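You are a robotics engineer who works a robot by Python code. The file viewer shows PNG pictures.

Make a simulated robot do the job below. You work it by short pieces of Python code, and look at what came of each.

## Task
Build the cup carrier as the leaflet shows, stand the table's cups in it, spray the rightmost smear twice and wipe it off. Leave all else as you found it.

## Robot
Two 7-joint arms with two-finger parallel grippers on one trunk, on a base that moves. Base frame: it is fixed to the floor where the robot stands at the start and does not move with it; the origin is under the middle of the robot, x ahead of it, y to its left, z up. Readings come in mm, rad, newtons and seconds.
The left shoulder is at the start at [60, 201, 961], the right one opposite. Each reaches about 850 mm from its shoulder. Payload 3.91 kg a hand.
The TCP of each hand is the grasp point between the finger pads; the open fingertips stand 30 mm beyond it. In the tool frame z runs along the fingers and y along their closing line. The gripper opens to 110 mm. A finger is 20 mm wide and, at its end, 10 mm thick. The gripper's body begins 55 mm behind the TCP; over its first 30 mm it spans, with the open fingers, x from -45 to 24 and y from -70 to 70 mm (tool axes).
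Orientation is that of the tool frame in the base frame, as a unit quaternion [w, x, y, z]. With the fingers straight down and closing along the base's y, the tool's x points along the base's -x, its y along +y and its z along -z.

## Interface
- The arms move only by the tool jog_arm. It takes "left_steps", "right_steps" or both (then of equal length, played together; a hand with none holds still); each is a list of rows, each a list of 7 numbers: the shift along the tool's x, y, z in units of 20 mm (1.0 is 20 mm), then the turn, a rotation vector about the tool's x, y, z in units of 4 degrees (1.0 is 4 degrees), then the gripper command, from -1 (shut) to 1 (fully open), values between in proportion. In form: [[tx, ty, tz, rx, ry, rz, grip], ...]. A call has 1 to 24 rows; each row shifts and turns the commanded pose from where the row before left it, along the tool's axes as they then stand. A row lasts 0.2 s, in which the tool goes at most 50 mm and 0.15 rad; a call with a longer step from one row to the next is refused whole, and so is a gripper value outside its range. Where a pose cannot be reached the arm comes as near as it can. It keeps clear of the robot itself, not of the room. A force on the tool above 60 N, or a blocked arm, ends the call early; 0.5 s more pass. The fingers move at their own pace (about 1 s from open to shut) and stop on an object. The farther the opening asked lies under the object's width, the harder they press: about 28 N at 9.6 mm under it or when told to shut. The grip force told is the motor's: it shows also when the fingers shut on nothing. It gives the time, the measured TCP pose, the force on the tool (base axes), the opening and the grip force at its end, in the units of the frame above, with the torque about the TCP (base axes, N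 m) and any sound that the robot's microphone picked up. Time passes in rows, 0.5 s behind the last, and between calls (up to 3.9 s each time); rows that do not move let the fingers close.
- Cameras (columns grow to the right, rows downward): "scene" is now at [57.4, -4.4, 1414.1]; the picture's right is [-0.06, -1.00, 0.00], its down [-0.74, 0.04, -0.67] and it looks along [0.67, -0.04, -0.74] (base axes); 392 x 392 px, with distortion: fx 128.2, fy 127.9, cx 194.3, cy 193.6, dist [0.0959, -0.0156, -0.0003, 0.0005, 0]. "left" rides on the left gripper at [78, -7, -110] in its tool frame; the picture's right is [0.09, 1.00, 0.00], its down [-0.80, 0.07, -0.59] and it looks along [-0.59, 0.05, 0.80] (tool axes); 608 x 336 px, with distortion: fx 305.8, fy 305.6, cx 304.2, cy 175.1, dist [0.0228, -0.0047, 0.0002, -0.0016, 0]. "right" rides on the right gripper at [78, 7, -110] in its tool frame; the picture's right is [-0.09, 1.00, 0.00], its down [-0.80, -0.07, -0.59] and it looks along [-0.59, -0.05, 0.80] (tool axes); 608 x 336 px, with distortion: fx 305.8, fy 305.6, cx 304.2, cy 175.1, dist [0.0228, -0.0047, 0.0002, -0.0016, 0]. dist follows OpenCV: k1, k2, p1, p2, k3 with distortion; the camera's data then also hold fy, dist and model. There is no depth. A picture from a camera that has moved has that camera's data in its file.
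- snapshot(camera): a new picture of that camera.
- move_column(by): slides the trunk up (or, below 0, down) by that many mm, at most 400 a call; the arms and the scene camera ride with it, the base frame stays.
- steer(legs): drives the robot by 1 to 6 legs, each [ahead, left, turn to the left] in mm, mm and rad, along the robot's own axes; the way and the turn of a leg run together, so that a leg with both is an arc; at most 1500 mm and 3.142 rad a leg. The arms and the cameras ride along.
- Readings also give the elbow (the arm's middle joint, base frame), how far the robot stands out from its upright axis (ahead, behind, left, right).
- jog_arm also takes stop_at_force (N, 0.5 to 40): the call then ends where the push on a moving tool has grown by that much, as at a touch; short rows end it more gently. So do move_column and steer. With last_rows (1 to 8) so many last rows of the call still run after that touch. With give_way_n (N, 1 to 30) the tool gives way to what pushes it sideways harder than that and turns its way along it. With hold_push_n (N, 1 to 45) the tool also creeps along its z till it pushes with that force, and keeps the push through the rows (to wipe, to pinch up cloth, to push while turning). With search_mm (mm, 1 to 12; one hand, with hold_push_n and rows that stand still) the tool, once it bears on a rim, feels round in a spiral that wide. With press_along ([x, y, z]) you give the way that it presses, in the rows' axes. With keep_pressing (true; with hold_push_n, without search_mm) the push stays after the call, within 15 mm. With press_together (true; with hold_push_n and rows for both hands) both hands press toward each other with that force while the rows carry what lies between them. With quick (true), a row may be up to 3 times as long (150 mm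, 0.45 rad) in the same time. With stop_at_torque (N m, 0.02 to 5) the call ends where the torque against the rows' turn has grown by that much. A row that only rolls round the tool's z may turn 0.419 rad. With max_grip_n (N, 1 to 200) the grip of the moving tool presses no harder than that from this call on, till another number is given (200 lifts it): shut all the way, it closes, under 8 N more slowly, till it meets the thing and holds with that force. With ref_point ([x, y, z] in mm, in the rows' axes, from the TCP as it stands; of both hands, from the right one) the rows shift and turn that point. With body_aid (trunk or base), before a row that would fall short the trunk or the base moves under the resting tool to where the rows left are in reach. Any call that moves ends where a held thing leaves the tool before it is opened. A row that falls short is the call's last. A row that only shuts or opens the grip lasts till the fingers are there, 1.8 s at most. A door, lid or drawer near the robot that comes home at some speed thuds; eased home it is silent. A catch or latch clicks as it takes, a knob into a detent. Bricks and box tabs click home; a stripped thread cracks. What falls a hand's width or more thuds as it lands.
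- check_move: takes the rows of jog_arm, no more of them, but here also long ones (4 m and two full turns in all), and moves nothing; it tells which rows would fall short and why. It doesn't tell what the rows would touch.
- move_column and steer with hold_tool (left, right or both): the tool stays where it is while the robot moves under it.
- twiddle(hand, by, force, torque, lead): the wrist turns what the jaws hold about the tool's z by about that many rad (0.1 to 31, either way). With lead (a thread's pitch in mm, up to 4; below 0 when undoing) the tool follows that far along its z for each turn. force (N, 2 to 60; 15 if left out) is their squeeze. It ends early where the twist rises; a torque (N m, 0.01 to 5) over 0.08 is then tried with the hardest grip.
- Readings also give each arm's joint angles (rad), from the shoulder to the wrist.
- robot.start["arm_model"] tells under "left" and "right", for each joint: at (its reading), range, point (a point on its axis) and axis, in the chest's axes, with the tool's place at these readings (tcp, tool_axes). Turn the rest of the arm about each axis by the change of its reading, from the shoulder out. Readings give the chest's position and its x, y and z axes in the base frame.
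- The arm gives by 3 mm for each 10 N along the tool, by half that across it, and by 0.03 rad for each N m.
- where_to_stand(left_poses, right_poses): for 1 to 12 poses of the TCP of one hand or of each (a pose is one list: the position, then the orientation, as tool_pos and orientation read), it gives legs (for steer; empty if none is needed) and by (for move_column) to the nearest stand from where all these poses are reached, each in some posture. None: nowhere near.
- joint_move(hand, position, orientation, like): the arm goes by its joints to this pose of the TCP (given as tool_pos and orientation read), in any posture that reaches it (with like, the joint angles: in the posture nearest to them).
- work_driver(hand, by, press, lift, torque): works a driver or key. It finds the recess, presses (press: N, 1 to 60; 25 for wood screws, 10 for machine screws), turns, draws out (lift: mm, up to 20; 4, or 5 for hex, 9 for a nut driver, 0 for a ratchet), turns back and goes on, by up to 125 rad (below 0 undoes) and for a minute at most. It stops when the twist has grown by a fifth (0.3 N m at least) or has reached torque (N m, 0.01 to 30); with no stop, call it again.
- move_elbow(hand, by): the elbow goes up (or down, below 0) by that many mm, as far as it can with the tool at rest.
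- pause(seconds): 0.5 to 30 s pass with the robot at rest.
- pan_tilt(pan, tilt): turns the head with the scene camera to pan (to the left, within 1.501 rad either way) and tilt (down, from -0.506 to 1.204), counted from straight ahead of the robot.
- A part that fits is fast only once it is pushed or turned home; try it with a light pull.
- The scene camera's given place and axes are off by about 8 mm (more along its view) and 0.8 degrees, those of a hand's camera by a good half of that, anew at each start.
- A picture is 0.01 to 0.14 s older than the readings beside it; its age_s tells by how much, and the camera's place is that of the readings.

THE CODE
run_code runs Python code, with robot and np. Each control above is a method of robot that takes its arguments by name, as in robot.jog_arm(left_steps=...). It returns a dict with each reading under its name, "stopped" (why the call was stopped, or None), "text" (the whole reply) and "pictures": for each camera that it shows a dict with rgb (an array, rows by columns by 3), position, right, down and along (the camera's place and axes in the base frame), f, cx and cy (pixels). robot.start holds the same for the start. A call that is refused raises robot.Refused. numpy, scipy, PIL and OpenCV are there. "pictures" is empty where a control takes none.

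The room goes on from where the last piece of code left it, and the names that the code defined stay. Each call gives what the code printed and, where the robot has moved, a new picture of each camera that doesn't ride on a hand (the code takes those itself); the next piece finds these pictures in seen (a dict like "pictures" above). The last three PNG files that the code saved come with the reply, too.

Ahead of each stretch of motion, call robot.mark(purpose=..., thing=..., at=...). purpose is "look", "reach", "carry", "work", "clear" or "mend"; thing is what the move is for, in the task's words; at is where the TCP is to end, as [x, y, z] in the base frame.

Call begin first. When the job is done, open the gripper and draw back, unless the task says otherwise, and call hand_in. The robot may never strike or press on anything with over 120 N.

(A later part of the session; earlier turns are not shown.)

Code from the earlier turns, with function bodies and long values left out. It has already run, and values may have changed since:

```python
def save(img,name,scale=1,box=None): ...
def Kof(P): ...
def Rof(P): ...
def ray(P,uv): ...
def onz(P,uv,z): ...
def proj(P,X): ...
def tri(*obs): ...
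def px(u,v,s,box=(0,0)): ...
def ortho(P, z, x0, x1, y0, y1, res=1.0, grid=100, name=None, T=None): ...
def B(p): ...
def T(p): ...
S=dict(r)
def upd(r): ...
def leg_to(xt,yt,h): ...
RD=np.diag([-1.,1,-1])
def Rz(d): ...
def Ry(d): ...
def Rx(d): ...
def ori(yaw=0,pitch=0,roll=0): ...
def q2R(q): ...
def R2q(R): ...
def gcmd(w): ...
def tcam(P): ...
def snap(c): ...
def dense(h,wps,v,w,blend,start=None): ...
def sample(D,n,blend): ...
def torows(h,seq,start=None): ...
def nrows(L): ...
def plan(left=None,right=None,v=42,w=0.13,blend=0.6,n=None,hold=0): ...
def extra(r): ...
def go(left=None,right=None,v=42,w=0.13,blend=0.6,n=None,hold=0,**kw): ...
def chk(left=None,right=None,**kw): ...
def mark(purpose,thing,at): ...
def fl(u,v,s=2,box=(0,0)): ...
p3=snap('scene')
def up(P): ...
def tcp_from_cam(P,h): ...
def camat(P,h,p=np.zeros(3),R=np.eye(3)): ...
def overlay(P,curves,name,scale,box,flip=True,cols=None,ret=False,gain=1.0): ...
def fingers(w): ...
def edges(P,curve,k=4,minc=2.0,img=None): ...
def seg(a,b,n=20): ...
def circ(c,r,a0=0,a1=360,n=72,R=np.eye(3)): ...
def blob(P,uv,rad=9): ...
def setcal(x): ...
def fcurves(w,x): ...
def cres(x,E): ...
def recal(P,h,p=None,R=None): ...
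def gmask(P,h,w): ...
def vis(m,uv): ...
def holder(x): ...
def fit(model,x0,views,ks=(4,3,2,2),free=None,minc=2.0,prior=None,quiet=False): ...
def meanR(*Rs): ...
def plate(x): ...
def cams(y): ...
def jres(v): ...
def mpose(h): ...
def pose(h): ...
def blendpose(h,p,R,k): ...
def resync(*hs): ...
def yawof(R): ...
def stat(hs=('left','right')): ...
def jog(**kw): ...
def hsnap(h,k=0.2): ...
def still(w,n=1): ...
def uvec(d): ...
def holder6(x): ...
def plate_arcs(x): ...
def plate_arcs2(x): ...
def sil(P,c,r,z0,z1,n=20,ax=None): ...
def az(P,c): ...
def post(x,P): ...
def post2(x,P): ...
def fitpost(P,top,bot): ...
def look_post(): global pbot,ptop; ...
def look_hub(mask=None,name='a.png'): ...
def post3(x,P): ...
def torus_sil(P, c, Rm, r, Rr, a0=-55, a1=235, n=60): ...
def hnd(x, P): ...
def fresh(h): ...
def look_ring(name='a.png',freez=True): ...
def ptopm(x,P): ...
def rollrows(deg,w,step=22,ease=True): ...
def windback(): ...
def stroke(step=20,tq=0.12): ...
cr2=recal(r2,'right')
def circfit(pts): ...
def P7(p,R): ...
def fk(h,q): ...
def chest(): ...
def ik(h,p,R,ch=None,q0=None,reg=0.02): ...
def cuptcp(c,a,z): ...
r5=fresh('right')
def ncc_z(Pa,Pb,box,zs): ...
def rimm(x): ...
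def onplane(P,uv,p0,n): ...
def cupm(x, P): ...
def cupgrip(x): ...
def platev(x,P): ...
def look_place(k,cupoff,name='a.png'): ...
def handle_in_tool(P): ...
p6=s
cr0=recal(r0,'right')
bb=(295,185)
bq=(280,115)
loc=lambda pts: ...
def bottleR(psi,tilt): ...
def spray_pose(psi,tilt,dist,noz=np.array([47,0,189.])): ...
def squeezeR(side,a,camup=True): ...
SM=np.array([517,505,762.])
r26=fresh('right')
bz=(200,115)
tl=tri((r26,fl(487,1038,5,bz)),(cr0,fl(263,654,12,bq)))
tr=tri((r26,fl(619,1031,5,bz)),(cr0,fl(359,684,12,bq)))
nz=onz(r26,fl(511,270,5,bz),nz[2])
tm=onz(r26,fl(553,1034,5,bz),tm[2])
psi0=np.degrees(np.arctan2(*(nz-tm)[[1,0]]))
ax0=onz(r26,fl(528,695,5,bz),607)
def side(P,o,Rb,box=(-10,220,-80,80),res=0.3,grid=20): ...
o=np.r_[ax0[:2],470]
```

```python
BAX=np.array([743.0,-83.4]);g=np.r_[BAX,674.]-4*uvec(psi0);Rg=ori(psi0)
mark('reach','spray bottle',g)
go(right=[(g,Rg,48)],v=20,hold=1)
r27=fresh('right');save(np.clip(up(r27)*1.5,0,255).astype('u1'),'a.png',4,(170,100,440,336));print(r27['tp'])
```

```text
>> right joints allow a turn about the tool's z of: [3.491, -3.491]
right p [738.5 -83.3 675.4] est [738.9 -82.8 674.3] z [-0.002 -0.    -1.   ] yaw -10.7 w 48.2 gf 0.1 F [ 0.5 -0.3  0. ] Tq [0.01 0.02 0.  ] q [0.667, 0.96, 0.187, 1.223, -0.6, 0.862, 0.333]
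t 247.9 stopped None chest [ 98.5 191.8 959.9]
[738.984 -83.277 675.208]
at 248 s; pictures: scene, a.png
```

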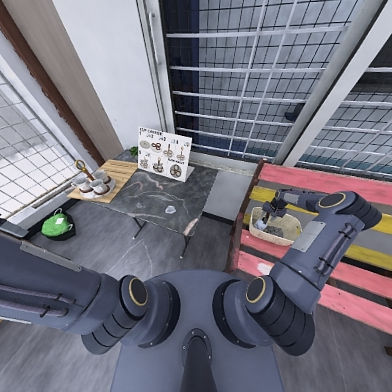

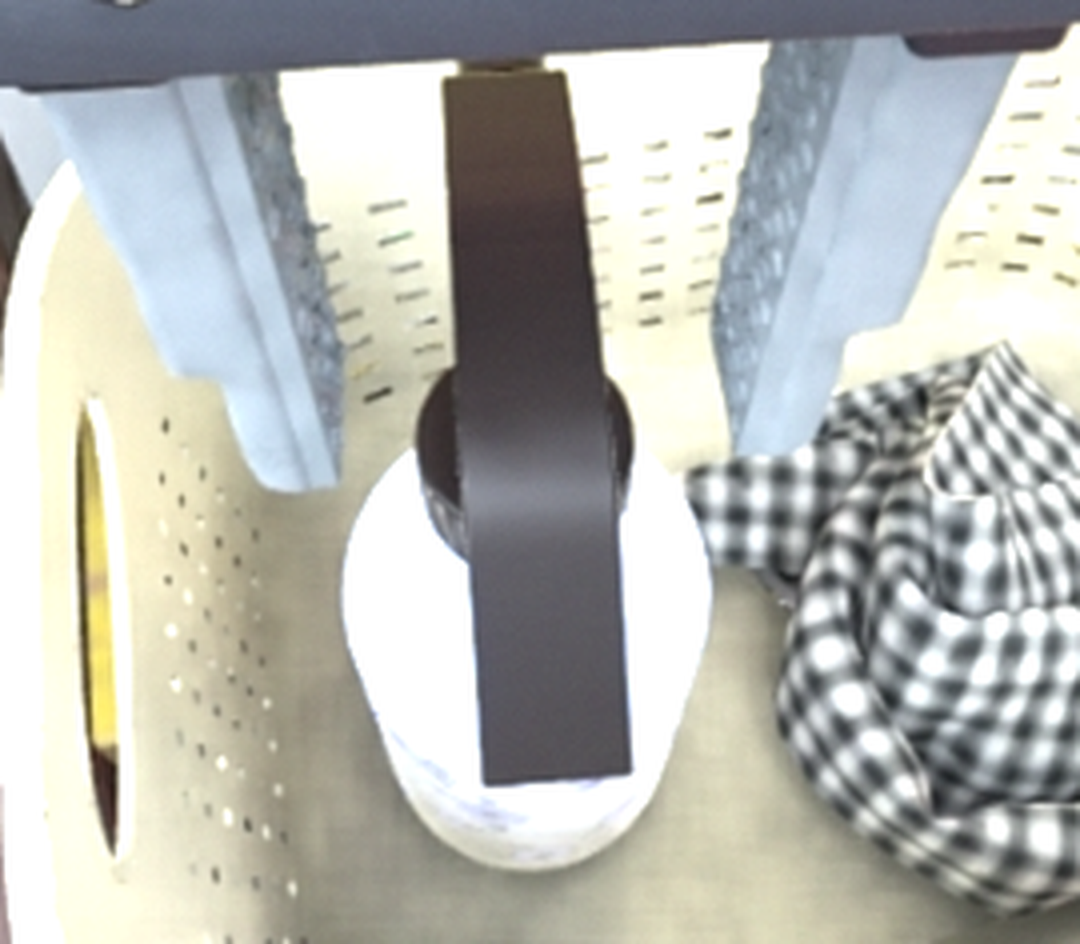

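```python
b7=(170,100)
for n,a,b in [('tailL',(487,1038),(484,786)),('tailR',(619,1031),(633,776)),('frontL',(457,352),(443,79)),('frontR',(571,348),(566,71)),('collarL',(424,698),(415,440)),('collarR',(633,690),(635,432)),('shL',(343,815),(342,598)),('shR',(712,805),(713,580)),('base',(527,1075),(530,871))]:
    print(n,tri((r26,fl(*a,5,bz)),(r27,fl(*b,4,b7))))
b8=(320,205)
for n,a,b in [('cl tip',(712,88),(1003,341)),('cl fold',(560,345),(928,475)),('cl dot',(590,607),(940,625)),('cl dot2',(392,650),(826,642)),('cl dot3',(422,727),(845,694)),('ridge',(733,605),(1020,624)),('cl low',(510,875),(888,775))]:
    print(n,tri((r26,fl(*a,8,b8)),(r27,fl(*b,4,b7))))
# top profile from the apparent width
im=up(r27).astype(float).mean(2)
for row in (122,130,140,150,160,170,180,188,245,260,280,292):
    s=im[row,270:340];c=int(np.argmin(np.abs(np.arange(270,340)-(296+(row-120)*0.08))));th=(s[c]+max(s[c-24],s[c+24]))/2
    i=c
    while s[i]<th:i-=1
    j=c
    while s[j]<th:j+=1
    ul=270+i+(s[i]-th)/(s[i]-s[i+1]);ur=270+j-(s[j]-th)/(s[j]-s[j-1])
    o,d=ray(r27,(607-(ul+ur)/2,335-row));X=o+d*(16.4*305.8/(ur-ul))/np.dot(d,r27['along']);print(row,round(ur-ul,1),X.round(1))
```

```text
tailL (array([698.18 , -66.131, 633.057]), [0.0, 0.0])
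tailR (array([694.706, -83.052, 633.039]), [0.2, 0.2])
frontL (array([781.988, -82.349, 663.019]), [0.0, 0.0])
frontR (array([777.678, -98.699, 664.372]), [0.2, 0.2])
collarL (array([741.891, -67.578, 637.47 ]), [0.1, 0.1])
collarR (array([736.923, -97.551, 633.713]), [0.0, 0.0])
shL (array([745.977, -51.144, 580.011]), [0.1, 0.1])
shR (array([ 731.489, -113.46 ,  581.616]), [0.1, 0.1])
base (array([714.008, -75.995, 473.17 ]), [0.2, 0.2])
cl tip (array([ 802.958, -236.12 ,  496.546]), [0.2, 0.2])
cl fold (array([ 761.925, -185.671,  522.383]), [0.3, 0.3])
cl dot (array([ 734.113, -182.659,  498.19 ]), [0.7, 0.7])
cl dot2 (array([ 729.272, -145.367,  529.374]), [1.0, 1.0])
cl dot3 (array([ 723.729, -151.982,  505.828]), [0.7, 0.7])
ridge (array([ 732.067, -206.92 ,  485.809]), [0.9, 0.9])
cl low (array([ 707.616, -160.586,  487.016]), [1.9, 1.9])
122 32.0 [769.7 -88.2 671.7]
130 32.7 [764.  -87.2 672. ]
140 36.7 [749.3 -84.5 681.7]
150 34.5 [751.2 -84.7 672.2]
160 35.4 [745.4 -83.5 672.2]
170 36.3 [739.7 -82.4 672.3]
180 36.6 [735.5 -81.6 670.8]
188 37.5 [731.1 -80.5 671.3]
245 38.7 [709.8 -76.7 660.5]
260 38.6 [704.9 -75.7 656.4]
280 38.6 [698.2 -74.4 651.2]
292 38.2 [694.6 -73.6 646.9]
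at 248 s; pictures: none, as the robot has not moved
```

```python
jog(right_steps=[[0,0,5/20,0,0,0,gcmd(36)]]+still(0))
r28=fresh('right');PICK=pose('right');print(PICK[0])
if 13<S['right_gripper_width']<19:
    mark('carry','spray bottle',[520,640,935])
    p,R=pose('right');r=go(right=[(p+[0,0,30],R,0,12),(p+[0,0,165],R,0)],v=32,hold=3)
    r29=fresh('right');save(np.hstack([up(r28)[100:336,200:410],up(r29)[100:336,200:410]]),'a.png',3.5)
    save(up(r29),'b.png',2.5)
```

```text
>> right joints allow a turn about the tool's z of: [3.491, -3.491]
right p [740.2 -82.3 669.9] est [739.3 -83.  670.1] z [ 0.002  0.002 -1.   ] yaw -10.7 w 16.7 gf 28.2 F [-0.4 -0.7 -0.2] Tq [-0.09  0.09  0.02] q [0.667, 0.97, 0.183, 1.22, -0.602, 0.852, 0.333]
t 248.8 stopped None chest [ 98.6 191.8 959.9]
[739.582 -82.779 670.321]
  >> left_mean force: [-0.37, -0.09, 0.33]
  >> right_mean force: [-0.26, 0.34, -2.05]
  >> right joints allow a turn about the tool's z of: [3.491, -3.491]
right p [740.1 -81.9 837.9] est [739.7 -82.5 836. ] z [ 0.002  0.002 -1.   ] yaw -10.7 w 16.7 gf 27.4 F [ 0.   0.3 -2. ] Tq [0.05 0.01 0.  ] q [0.628, 0.672, 0.274, 1.22, -0.531, 1.164, 0.297]
t 251.3 stopped None chest [ 98.5 191.7 959.6]
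at 251 s; pictures: scene, a.png, b.png
```

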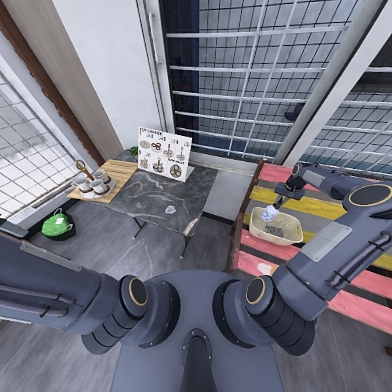

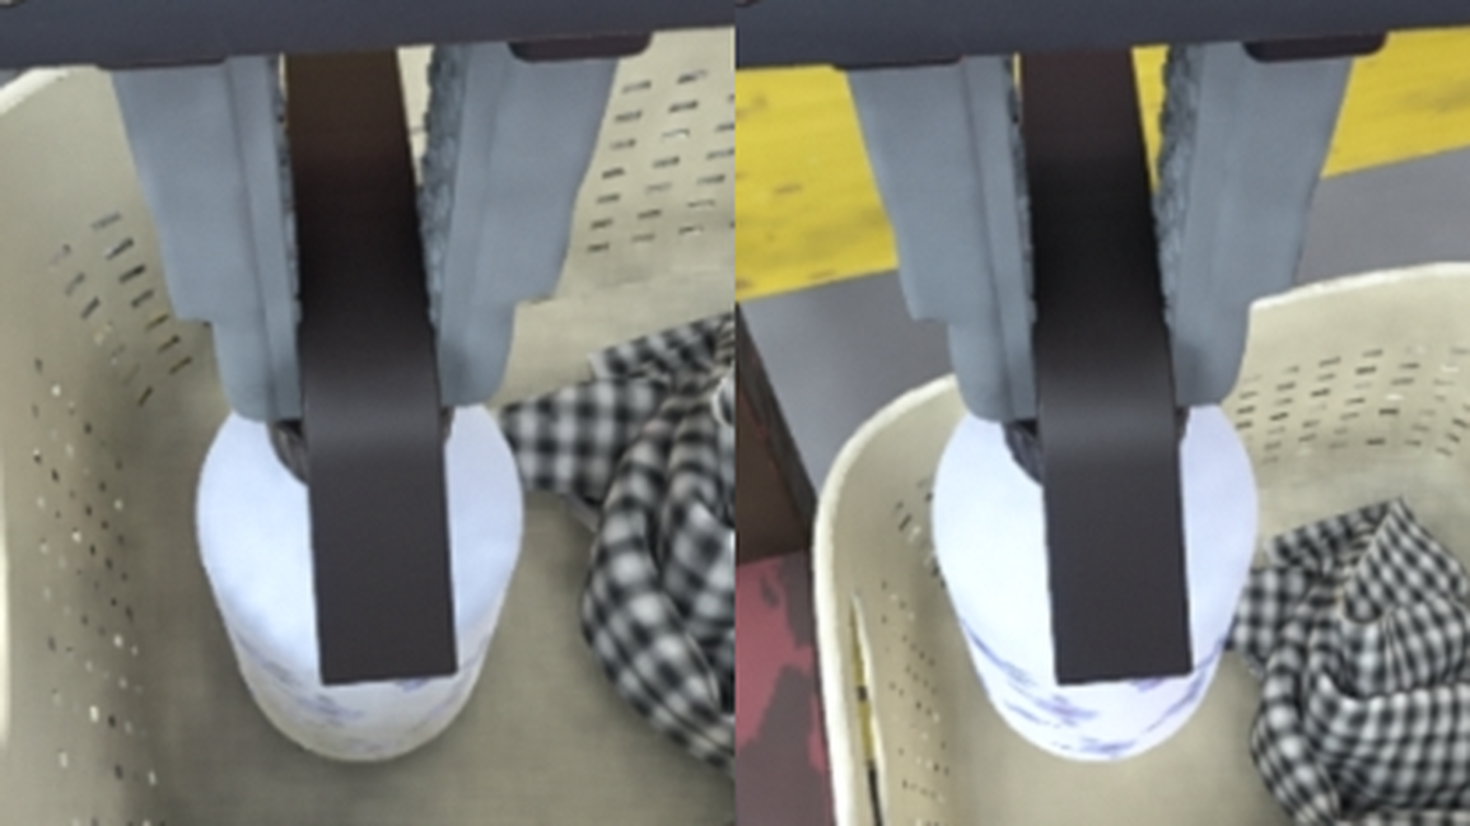

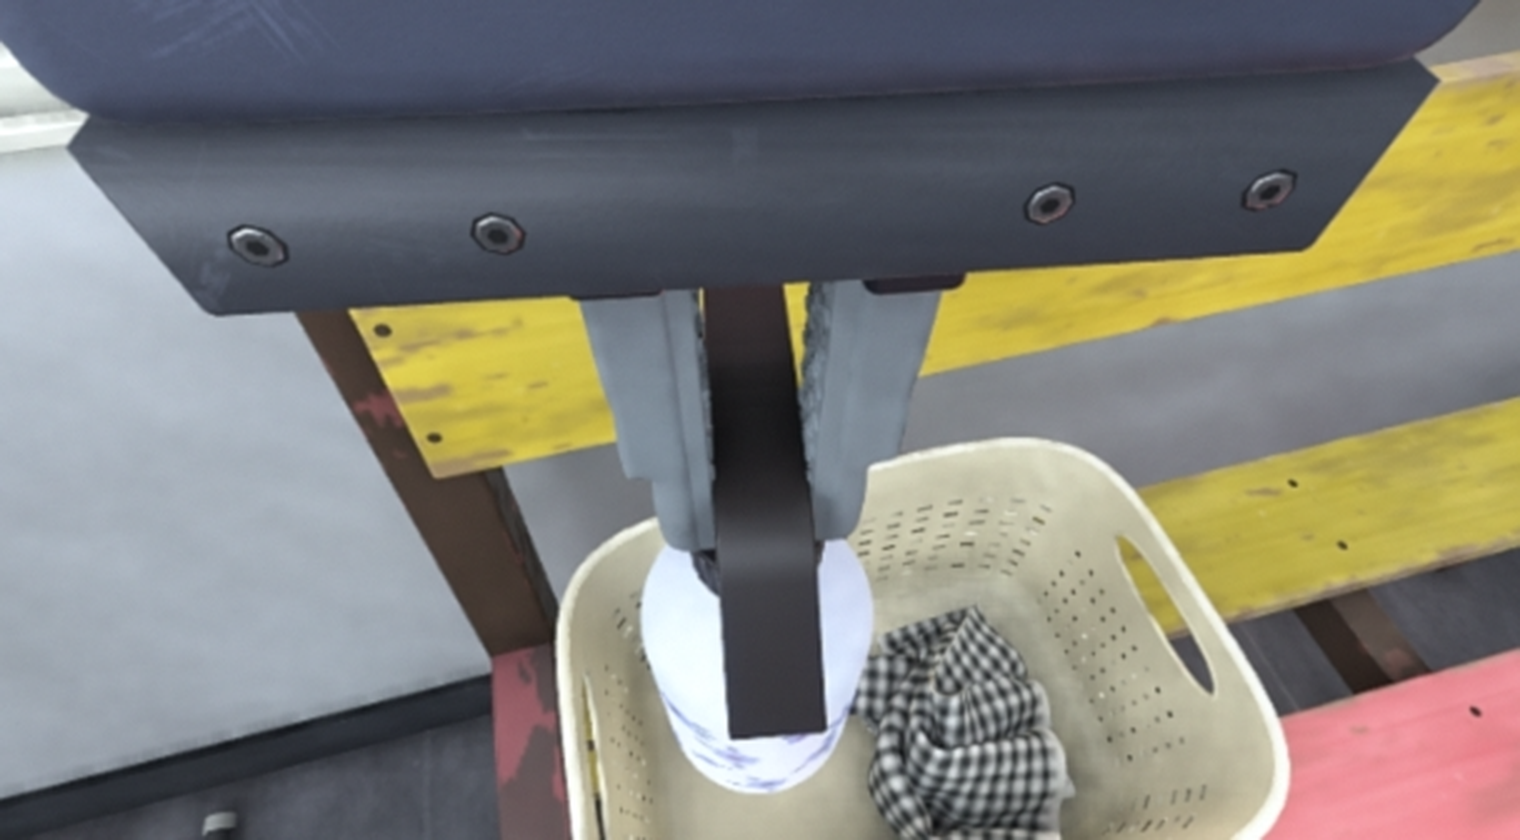

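```python
NOZ=np.array([57,0,-13.])   # nozzle from right TCP, in bottle axes f,l,u
def hold_pose(psi,tilt,dist):
    Rb=bottleR(psi,tilt);return SM-Rb[:,0]*dist-Rb@NOZ,Rb@RD,Rb
for psi in (-90,-97):
    ph,Rh,Rb=hold_pose(psi,48,172)
    wpR=[([640,150,1015],ori(-35),0),([535,470,1000],bottleR(psi+18,25)@RD),(ph,Rh,None,30)]
    Rs=Rb@squeezeR(-1,0);ps=ph+Rb@[20,-85,-56]
    wpL=[([280,790,960],meanR(pose('left')[1],Rs),100),(ps,Rs,100)]
    print(psi,ph,ps);chk(right=wpR,left=wpL,w=0.12)
```

```text
-90 [517.    648.57  940.879] [432.    676.804 888.545]
23 rows: every row is in reach
-97 [534.497 647.5   940.879] [453.571 685.882 888.545]
23 rows: every row is in reach
at 251 s; pictures: scene
```

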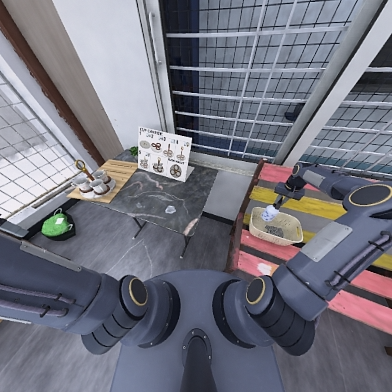

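```python
psi=-96
ph,Rh,Rb=hold_pose(psi,48,172)
wpR=[([640,150,1015],ori(-35),0),([545,470,1000],bottleR(psi+18,25)@RD),(ph,Rh,None,30)]
Rs=Rb@squeezeR(-1,0);ps=ph+Rb@[20,-85,-56]
wpL=[([280,790,960],meanR(pose('left')[1],Rs),100),(ps,Rs,100)]
rows,seqs=plan(right=wpR,left=wpL,w=0.12)
def handpts(p,R,w): return p+np.array([[x,s*y,z] for x,y,z in ((10,w/2+10,30),(-10,w/2+10,30),(10,w/2,30),(-10,w/2,30),(24,70,-55),(-45,70,-55),(100,25,-90),(-45,60,-200)) for s in (1,-1)])@R.T
dm=[];zb=[];zl=[]
for (pl_,Rl,_),(pr_,Rr,_) in zip(seqs['left'],seqs['right']):
    a=handpts(pl_,Rl,100);b=pr_+np.outer(np.linspace(0,196,20),Rr[:,2]);dm.append(np.min(np.linalg.norm(a[:,None]-b[None],axis=2))-32)
    low=circ(b[-1],32,R=Rr);zb.append((round(low[:,1].max()),round(low[:,2].min())));zl.append(a[:,2].min())
print(min(dm),min(zl),zb)
if min(dm)>15 and all(z>780 for y,z in zb if y>290):
    mark('carry','spray bottle',ph);go(right=wpR,left=wpL,w=0.12,hold=1)
```

```text
30.78417942121687 806.4136373817784 [(-32, 655), (-4, 677), (27, 701), (58, 724), (90, 748), (121, 772), (152, 796), (187, 815), (234, 815), (284, 813), (334, 811), (384, 809), (434, 808), (484, 808), (533, 808), (581, 808), (621, 803), (660, 798), (697, 794), (734, 791), (770, 788), (799, 787), (814, 786)]
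  >> left joints allow a turn about the tool's z of: [2.443, -3.665]
  >> right joints allow a turn about the tool's z of: [0.873, -6.109]
left p [449.5 683.9 889.6] est [450.2 684.5 888.8] z [ 0.995 -0.104  0.002] yaw 174.2 w 99.9 gf 0.0 F [ 0.2 -0.4 -0.4] Tq [-0.01 -0.01 -0.03] q [0.627, 0.59, -0.173, 2.019, 1.862, 1.333, -0.607]
right p [534.9 648.7 936. ] est [534.9 648.7 936. ] z [ 0.083  0.739 -0.669] yaw -96.3 w 16.7 gf 28.2 F [ 0.5 -0.5 -2.3] Tq [-0.24  0.03 -0.01] q [-0.593, 1.114, 0.22, 1.018, -0.154, 0.492, 2.714]
t 257.3 stopped None chest [ 99.2 194.5 958.7]
at 257 s; pictures: scene
```

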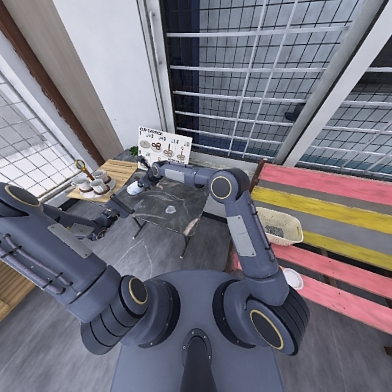

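```python
r30=fresh('right');l30=fresh('left');p9=snap('scene')
save(l30['rgb'],'a.png',2.5);save(np.hstack([up(r29)[100:336,200:410],up(r30)[100:336,200:410]]),'b.png',3);save(p9['rgb'],'c.png',5,(60,110,280,270))
```

```text
at 257 s; pictures: a.png, b.png, c.png
```

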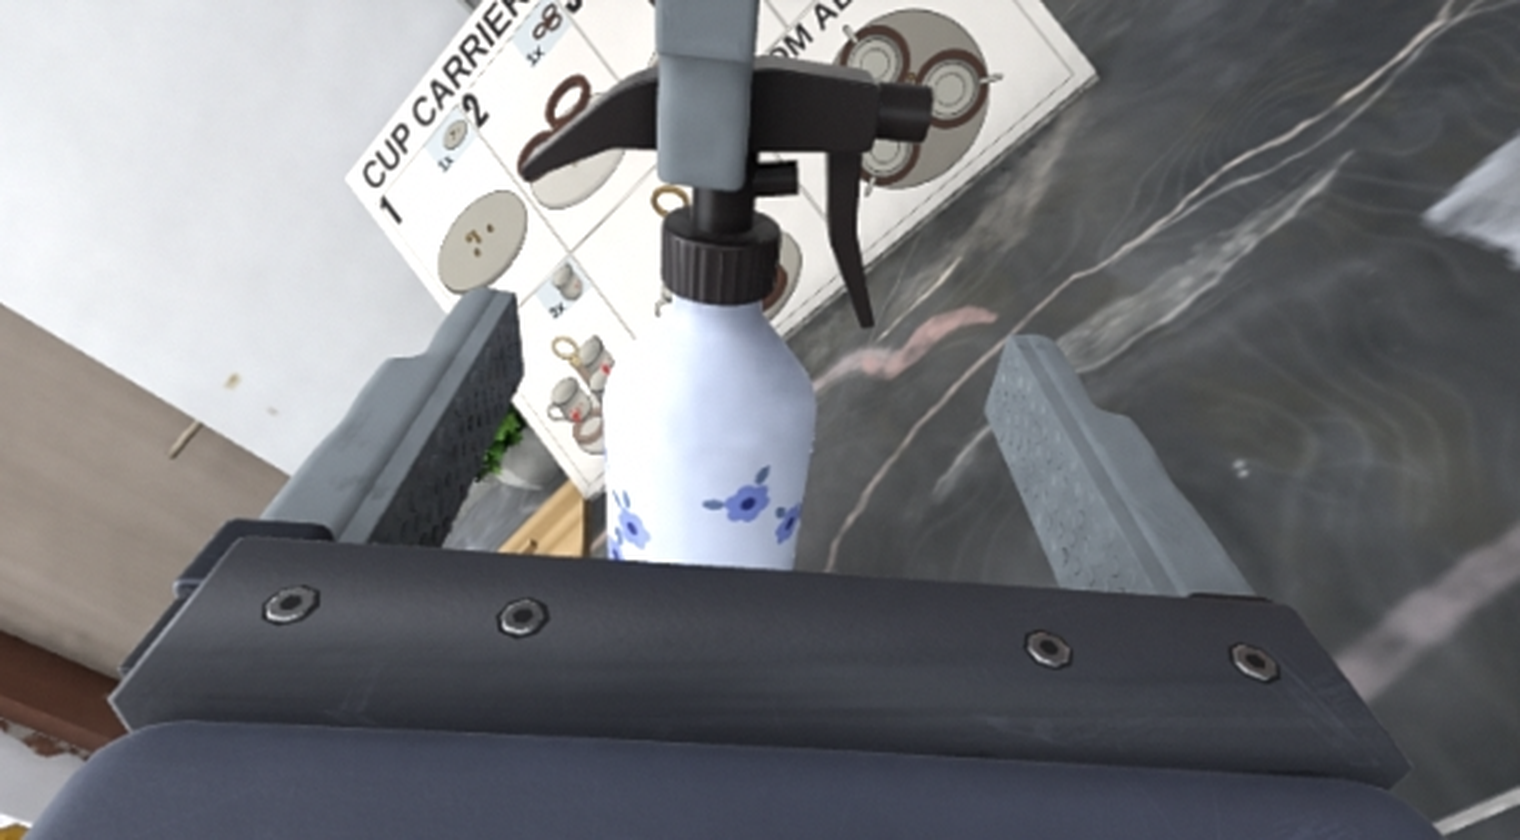

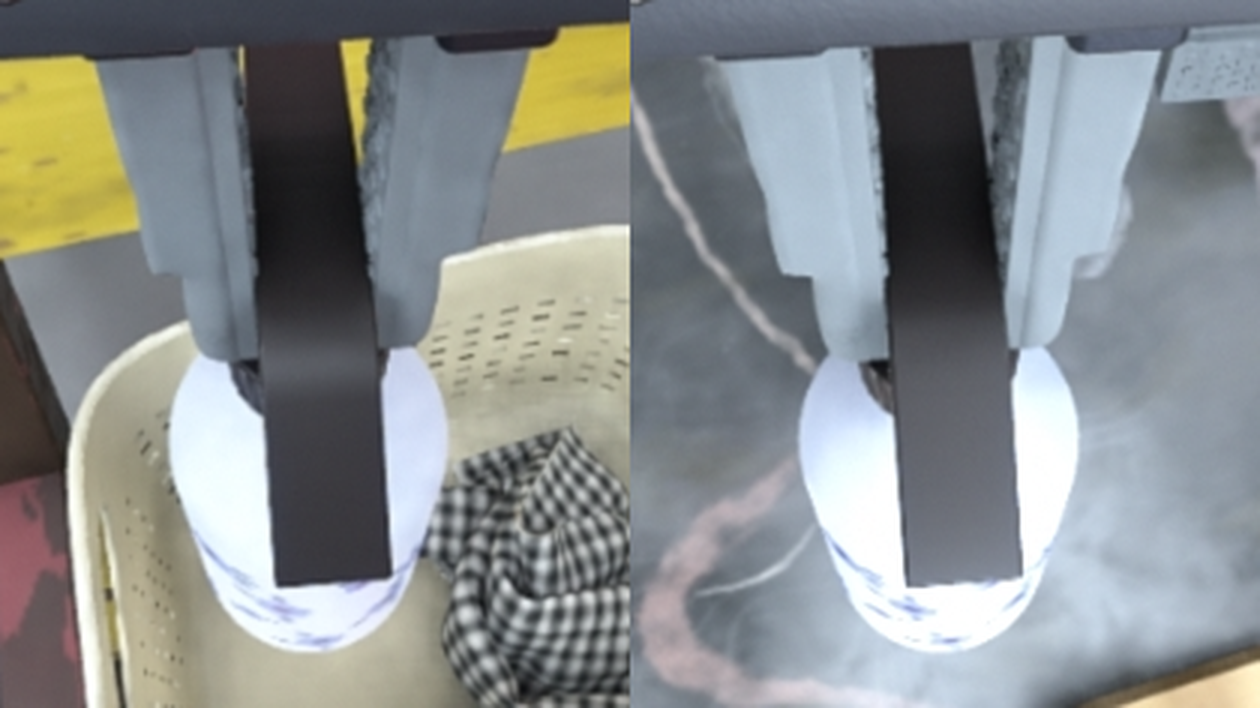

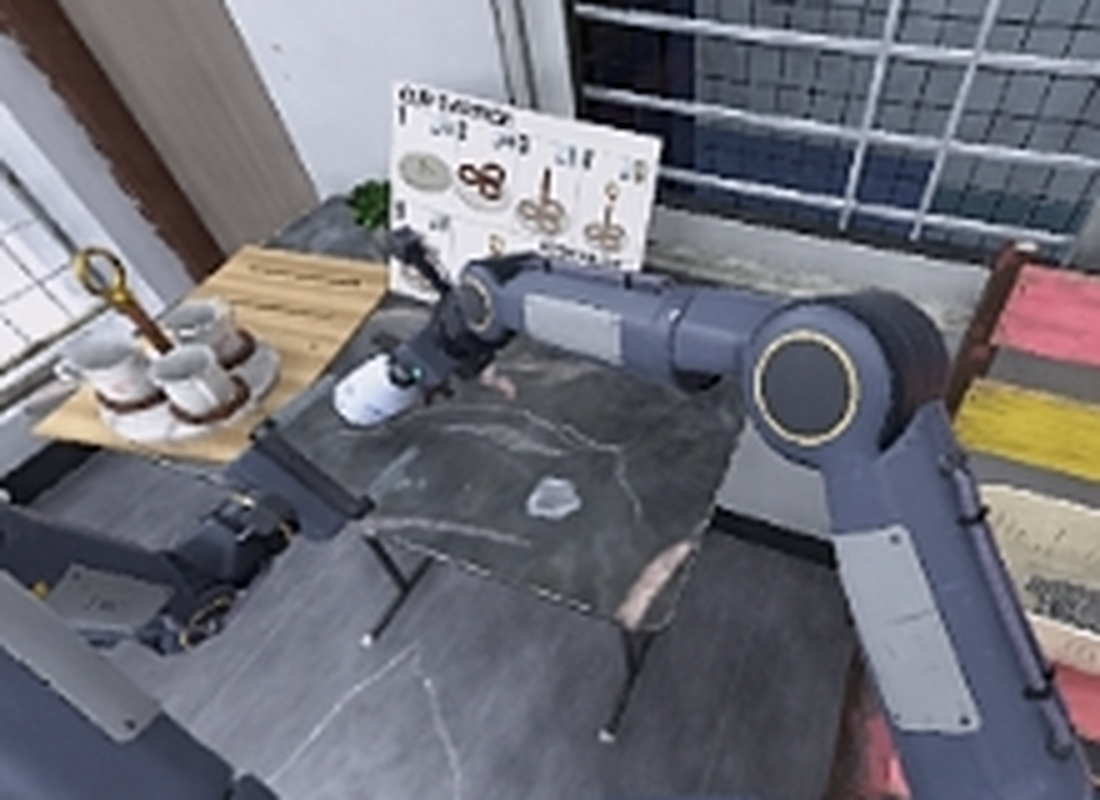

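```python
pr_,Rr=pose('right');Rbm=Rr@RD
def inb(P,uv,l=0): return (onplane(P,uv,pr_+Rbm[:,1]*l,Rbm[:,1])-pr_)@Rbm
for n,uv,l in [('noz tip',(932,113),0),('noz root',(878,110),0),('trig top front',(861,152),-3),('trig top back',(828,152),-3),('trig mid front',(856,240),-3),('trig mid back',(829,240),-3),('trig tip front',(874,325),-3),('trig tip back',(862,328),-3),('collar back top',(663,225),0),('collar front top',(781,230),0),('collar back bot',(662,275),0),('collar front bot',(777,282),0),('collar near bot',(720,305),-15),('collar near top',(722,248),-15),('shoulder back',(604,400),0),('shoulder front',(817,400),0),('neck front',(762,315),0),('piston',(797,178),0),('tail',(522,180),-8.4),('finger tip back',(660,184),-17),('finger tip front',(743,190),-17),('head low front',(866,152),-8.4),('head low mid',(752,149),-8.4)]:
    print(n,inb(l30,px(*uv,2.5),l).round(1))
print('left tcp in bottle',(pose('left')[0]-pr_)@Rbm,'\n',Rbm.T@pose('left')[1])
nzp=pr_+Rbm@inb(l30,px(932,113,2.5));hit=nzp+Rbm[:,0]*(762-nzp[2])/Rbm[2,0];print('hit',hit,np.linalg.norm(hit-nzp))
print('smear corner now',onz(l30,px(1424,218,2.5),762),'before',onz(cr2,fl(125,185,10,(380,260)),762))
save(side(l30,pr_,Rbm,(-120,20,-70,80),0.17,10)[:,:],'a.png')
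```

```text
noz tip [ 55.7   0.  -11.3]
noz root [ 42.2   0.  -11.9]
trig top front [ 39.3  -3.  -21.4]
trig top back [ 31.   -3.  -22.2]
trig mid front [ 41.9  -3.  -44.3]
trig mid back [ 34.7  -3.  -45. ]
trig tip front [ 51.4  -3.  -69.2]
trig tip back [ 48.1  -3.  -70.5]
collar back top [-10.3   0.  -46.3]
collar front top [ 21.6   0.  -44.6]
collar back bot [-10.4  -0.  -60.8]
collar front bot [ 22.2   0.  -59.8]
collar near bot [  6.7 -15.  -61.1]
collar near top [  6.2 -15.  -45.1]
shoulder back [ -27.8    0.  -104.8]
shoulder front [ 39.   -0.  -98.5]
neck front [ 18.9   0.  -70.6]
piston [ 24.3   0.  -30.3]
tail [-44.8  -8.4 -34.9]
finger tip back [ -9.6 -17.  -29.6]
finger tip front [ 10.3 -17.  -29.1]
head low front [ 39.7  -8.4 -19.9]
head low mid [ 11.8  -8.4 -21.8]
left tcp in bottle [ 17.071 -89.196 -49.764] 
 [[ 0.002  1.    -0.003]
 [ 0.004  0.003  1.   ]
 [ 1.    -0.002 -0.004]]
hit [519.861 507.9   762.   ] 168.12037573016755
smear corner now [538.241 531.382 762.   ] before [539.875 530.695 762.   ]
at 257 s; pictures: a.png
```

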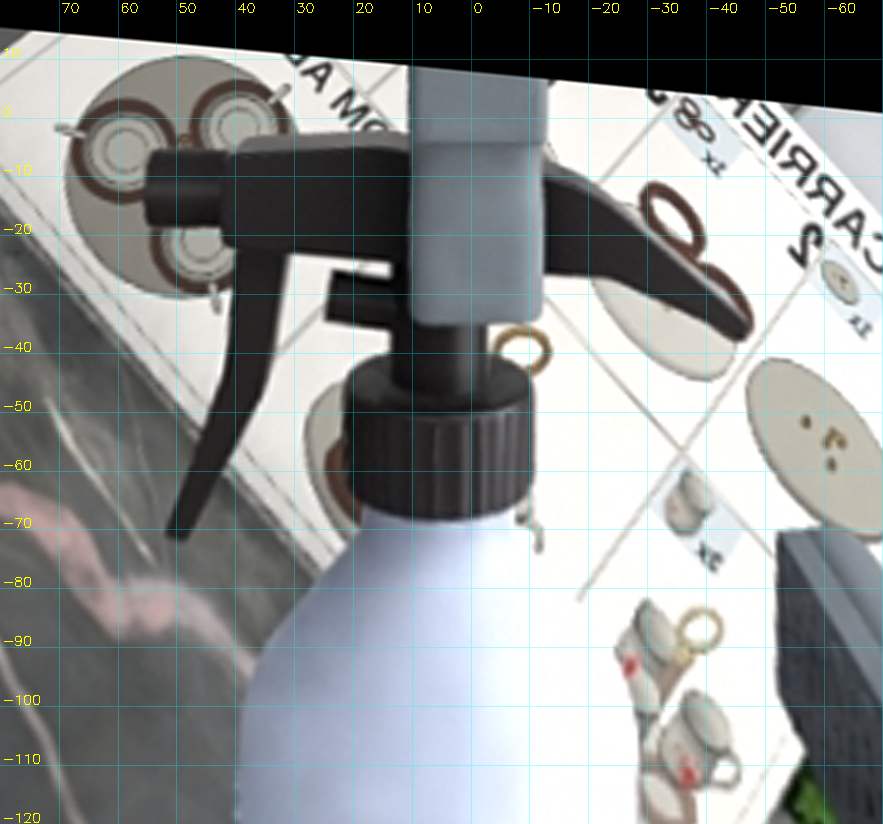

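```python
pl_,Rl=pose('left');tq=pr_+Rbm@[11.5,-16,-55]
mark('reach','trigger of the spray bottle',tq)
go(left=[(pr_+Rbm@[12.5,-55,-55],Rl,96),(tq,Rl,96)],v=14,hold=1)
l31=fresh('left');r31=fresh('right');pr_,Rr=pose('right');Rbm=Rr@RD
print('left tcp in bottle',(pose('left')[0]-pr_)@Rbm);stat()
save(l31['rgb'],'a.png',2.5)
```

```text
>> left joints allow a turn about the tool's z of: [3.142, -3.665]
left p [522.6 685.2 889.5] est [522.8 683.7 890.3] z [ 0.994 -0.105  0.001] yaw 174.0 w 97.0 gf 0.0 F [-0.5 -0.2  0.9] Tq [ 0.05 -0.02 -0.02] q [0.501, 0.679, -0.124, 1.869, 1.99, 1.208, -0.576]
t 259.0 stopped None chest [ 99.6 195.1 959.9]
left tcp in bottle [ 11.297 -15.161 -55.874]
left p [522.6 685.2 889.5] est [523.5 684.  889.9] z [ 0.994 -0.105  0.001] yaw 174.0 w 97.0 gf 0.0 F [-0.5 -0.2  0.9] Tq [ 0.05 -0.02 -0.02] q [0.501, 0.679, -0.124, 1.869, 1.99, 1.208, -0.576]
right p [534.5 648.9 935.8] est [534.7 648.6 935.8] z [ 0.085  0.738 -0.67 ] yaw -96.5 w 16.7 gf 27.8 F [-0.3  0.9 -1.6] Tq [-0.23  0.04  0.02] q [-0.593, 1.115, 0.22, 1.018, -0.154, 0.492, 2.712]
t 259.0 stopped None chest [ 99.6 195.1 959.9]
at 259 s; pictures: scene, a.png
```

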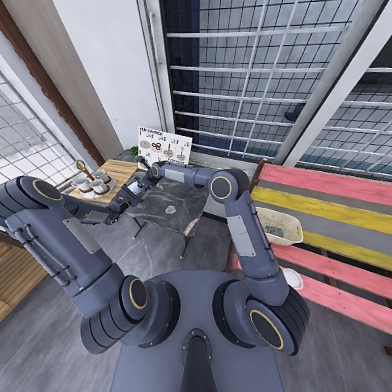

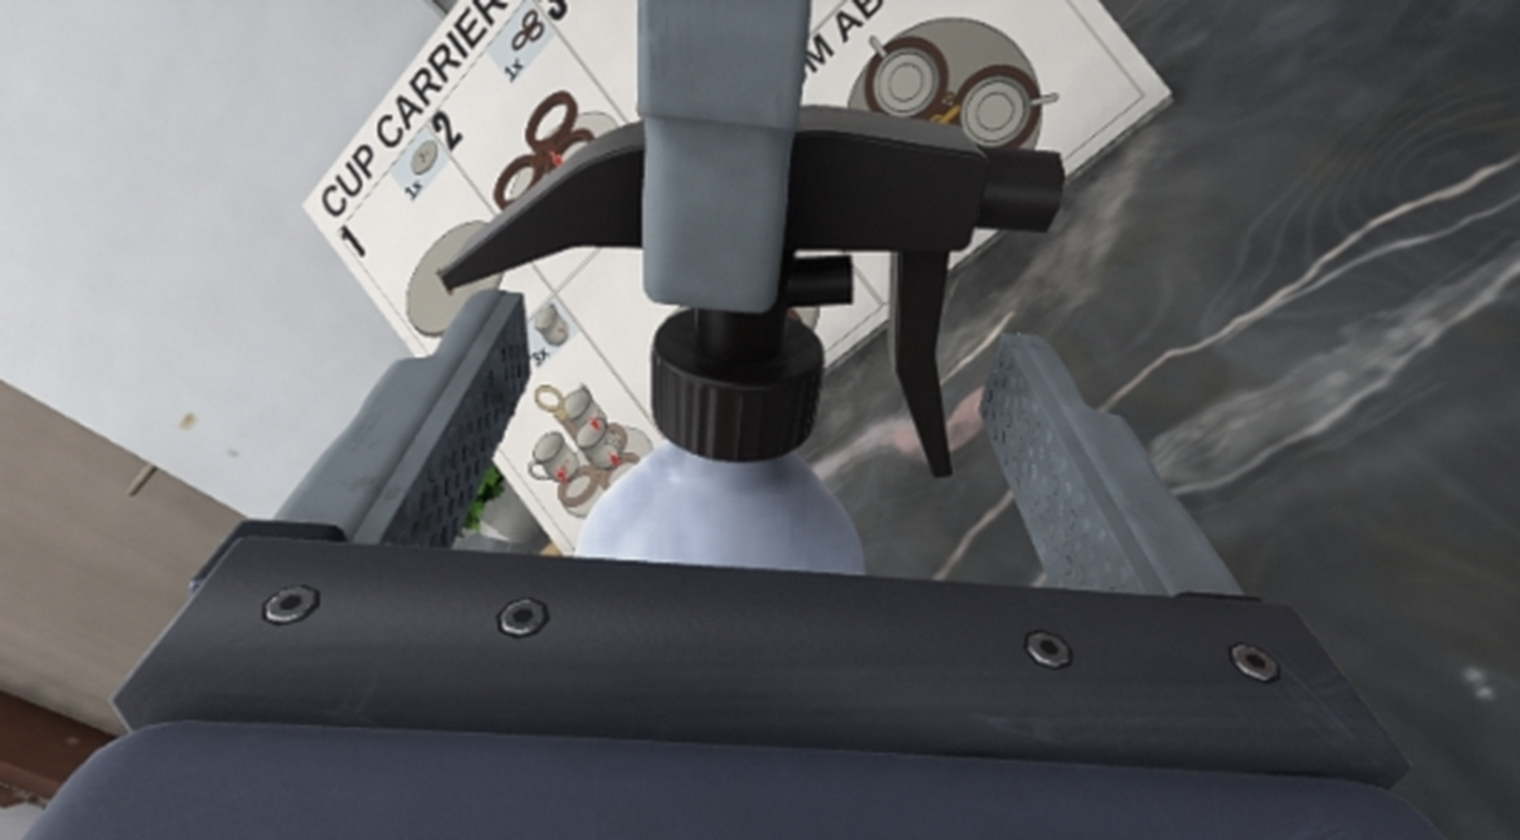

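```python
for n,uv,l in [('trig tip front',(951,475),-3),('collar back',(651,380),0),('collar front',(824,375),0)]: print(n,inb(l31,px(*uv,2.5),l).round(1))
def avgscene(n=5):
    Ps=[snap('scene') for _ in range(n)];P=Ps[-1];P['rgb']=np.mean([q['rgb'] for q in Ps],0).astype('u1');return P
s0=avgscene()
mark('work','trigger of the spray bottle',tq)
r=jog(left_steps=still(0));stat(['right']);print(r['text'].split('\n')[-3:])
s1=snap('scene');l32=fresh('left');r32=fresh('right')
save(l32['rgb'],'a.png',2.5);save(np.hstack([up(r31)[100:336,200:410],up(r32)[100:336,200:410]]),'b.png',2.5)
save(np.hstack([s0['rgb'][180:240,135:205],s1['rgb'][180:240,135:205]]),'c.png',10)
```

```text
trig tip front [ 52.2  -3.  -70.9]
collar back [-10.9   0.  -55.3]
collar front [ 22.7   0.  -50.9]
  >> left_mean force: [0.41, -0.54, -0.26]
  >> right_mean force: [-0.35, 0.7, 0.33]
  >> left joints allow a turn about the tool's z of: [3.142, -3.665]
  >> heard: click
left p [524.7 684.1 889.4] est [523.8 684.  889.8] z [ 0.994 -0.106 -0.   ] yaw 173.9 w 45.3 gf 26.5 F [ 1.1 -0.7  0.1] Tq [ 0.    0.15 -0.03] q [0.503, 0.682, -0.122, 1.866, 1.988, 1.204, -0.572]
t 261.7 stopped None chest [ 99.6 195.1 959.9]
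right p [535.1 649.6 936.8] est [534.7 648.6 935.8] z [ 0.082  0.739 -0.669] yaw -96.2 w 16.7 gf 28.4 F [-1.2  0.5  1. ] Tq [-0.03 -0.07  0.11] q [-0.592, 1.114, 0.222, 1.018, -0.154, 0.494, 2.709]
t 261.7 stopped None chest [ 99.6 195.1 959.9]
['chest axes: [[0.9955, 0.095, -0.0024], [-0.095, 0.9955, -0.0016], [0.0023, 0.0018, 1.0]]', 'head pan, tilt: [0.0, 0.848]', 'heard: click']
at 262 s; pictures: scene, a.png, b.png, c.png
```

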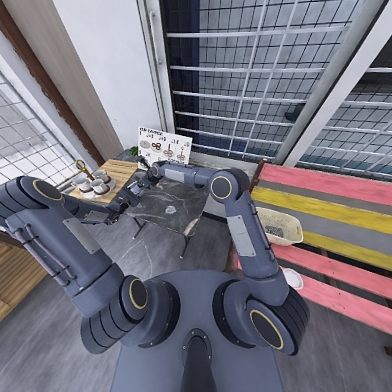

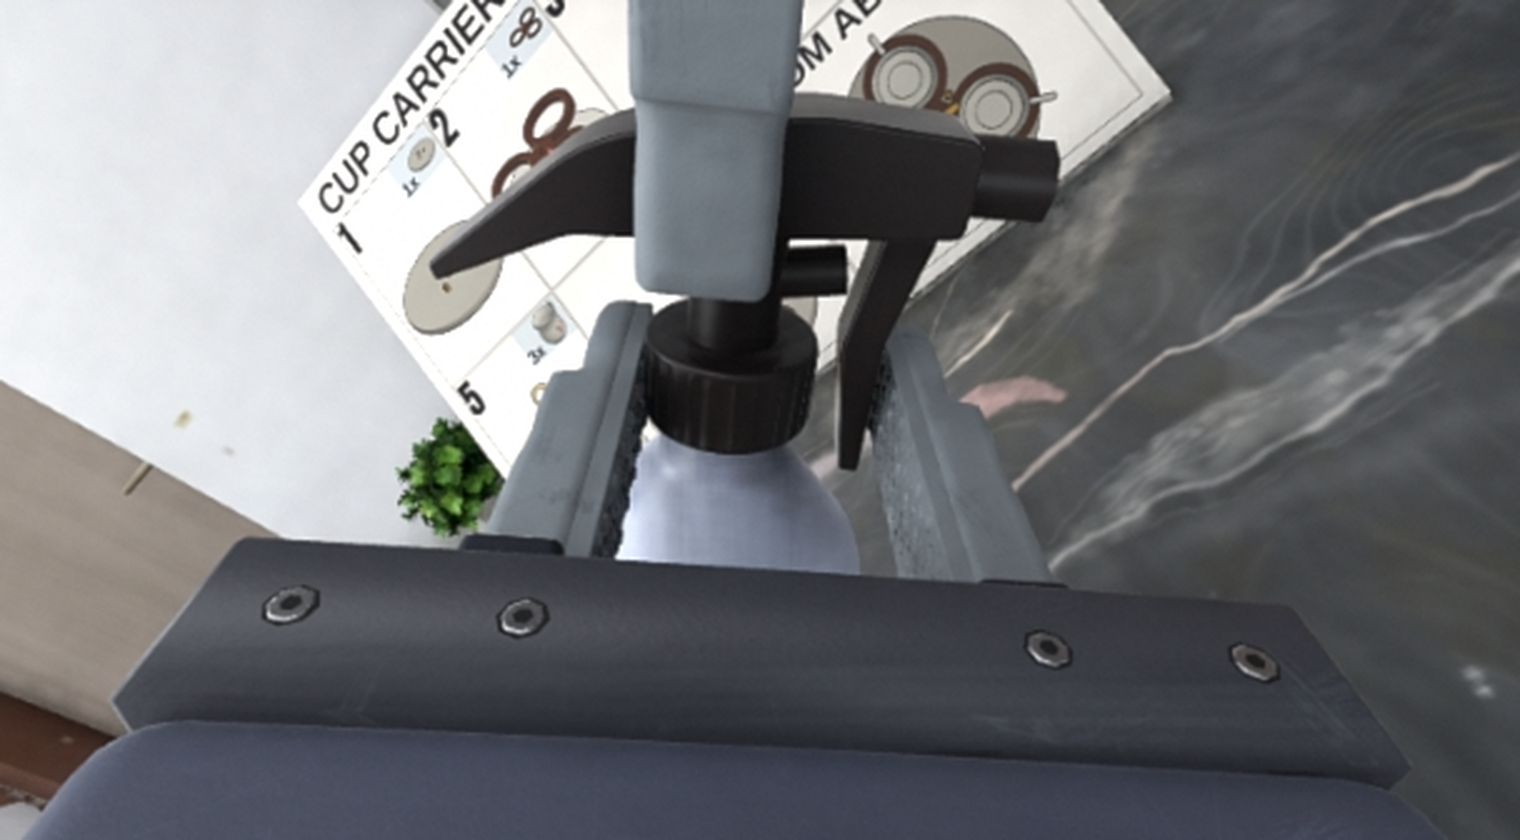

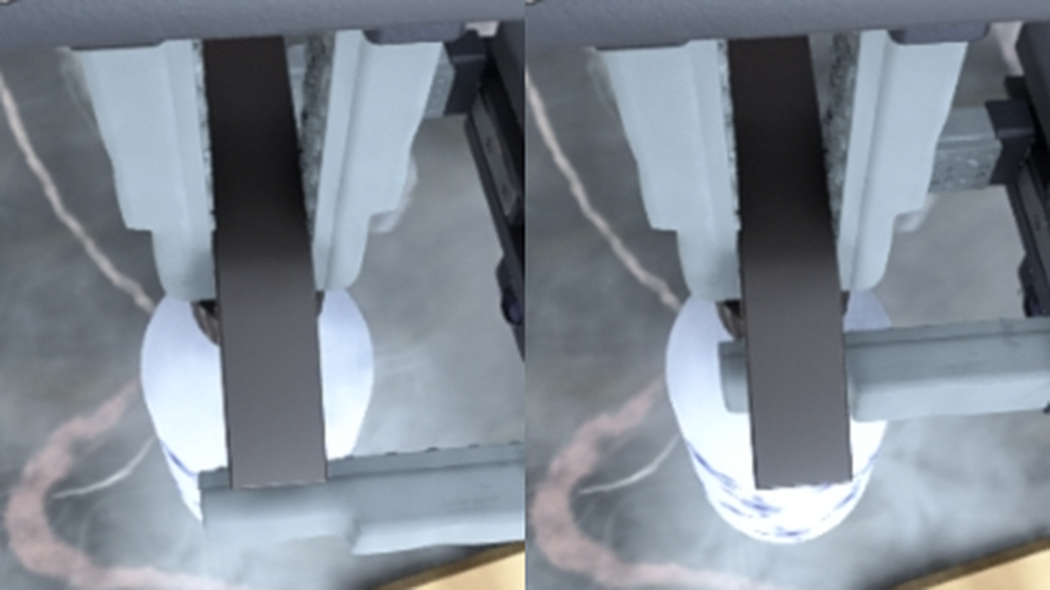

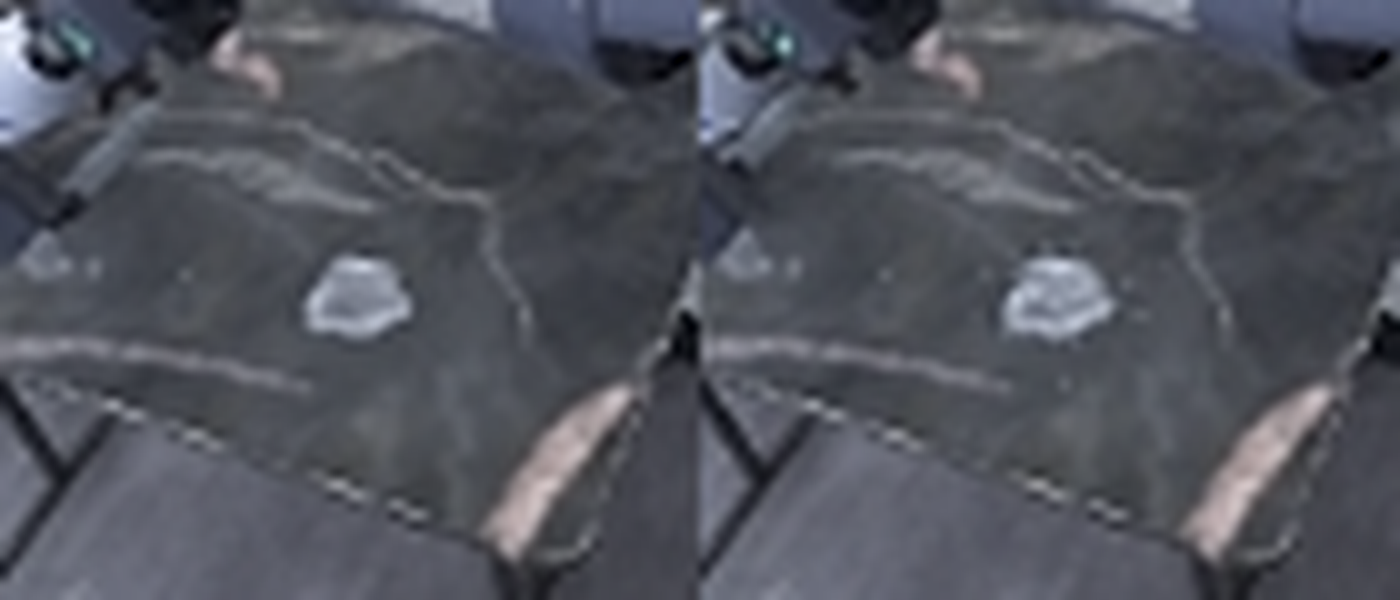

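```python
r=jog(left_steps=still(92));stat(['right'])
s1=avgscene();l33=fresh('left');r33=fresh('right')
save(l33['rgb'],'a.png',2);save(np.hstack([up(r31)[100:336,200:410],up(r33)[100:336,200:410]]),'b.png',2)
```

```text
>> left_mean force: [0.15, -0.84, -1.69]
  >> right_mean force: [-0.4, 0.86, -0.46]
  >> left joints allow a turn about the tool's z of: [3.142, -3.665]
left p [524.  684.4 888.8] est [523.8 684.3 889.2] z [ 0.995 -0.101  0.004] yaw 174.4 w 91.8 gf 0.1 F [ 0.   1.  -0.4] Tq [ 0.02 -0.05 -0.01] q [0.504, 0.682, -0.12, 1.871, 1.993, 1.211, -0.581]
t 263.5 stopped None chest [ 99.6 195.2 959.9]
right p [534.9 649.1 935.7] est [534.9 648.8 937. ] z [ 0.08   0.735 -0.674] yaw -96.2 w 16.7 gf 28.1 F [-0.4 -0.6 -2.3] Tq [-0.25  0.01  0.02] q [-0.595, 1.115, 0.218, 1.014, -0.154, 0.497, 2.714]
t 263.5 stopped None chest [ 99.6 195.2 959.9]
at 264 s; pictures: scene, a.png, b.png
```

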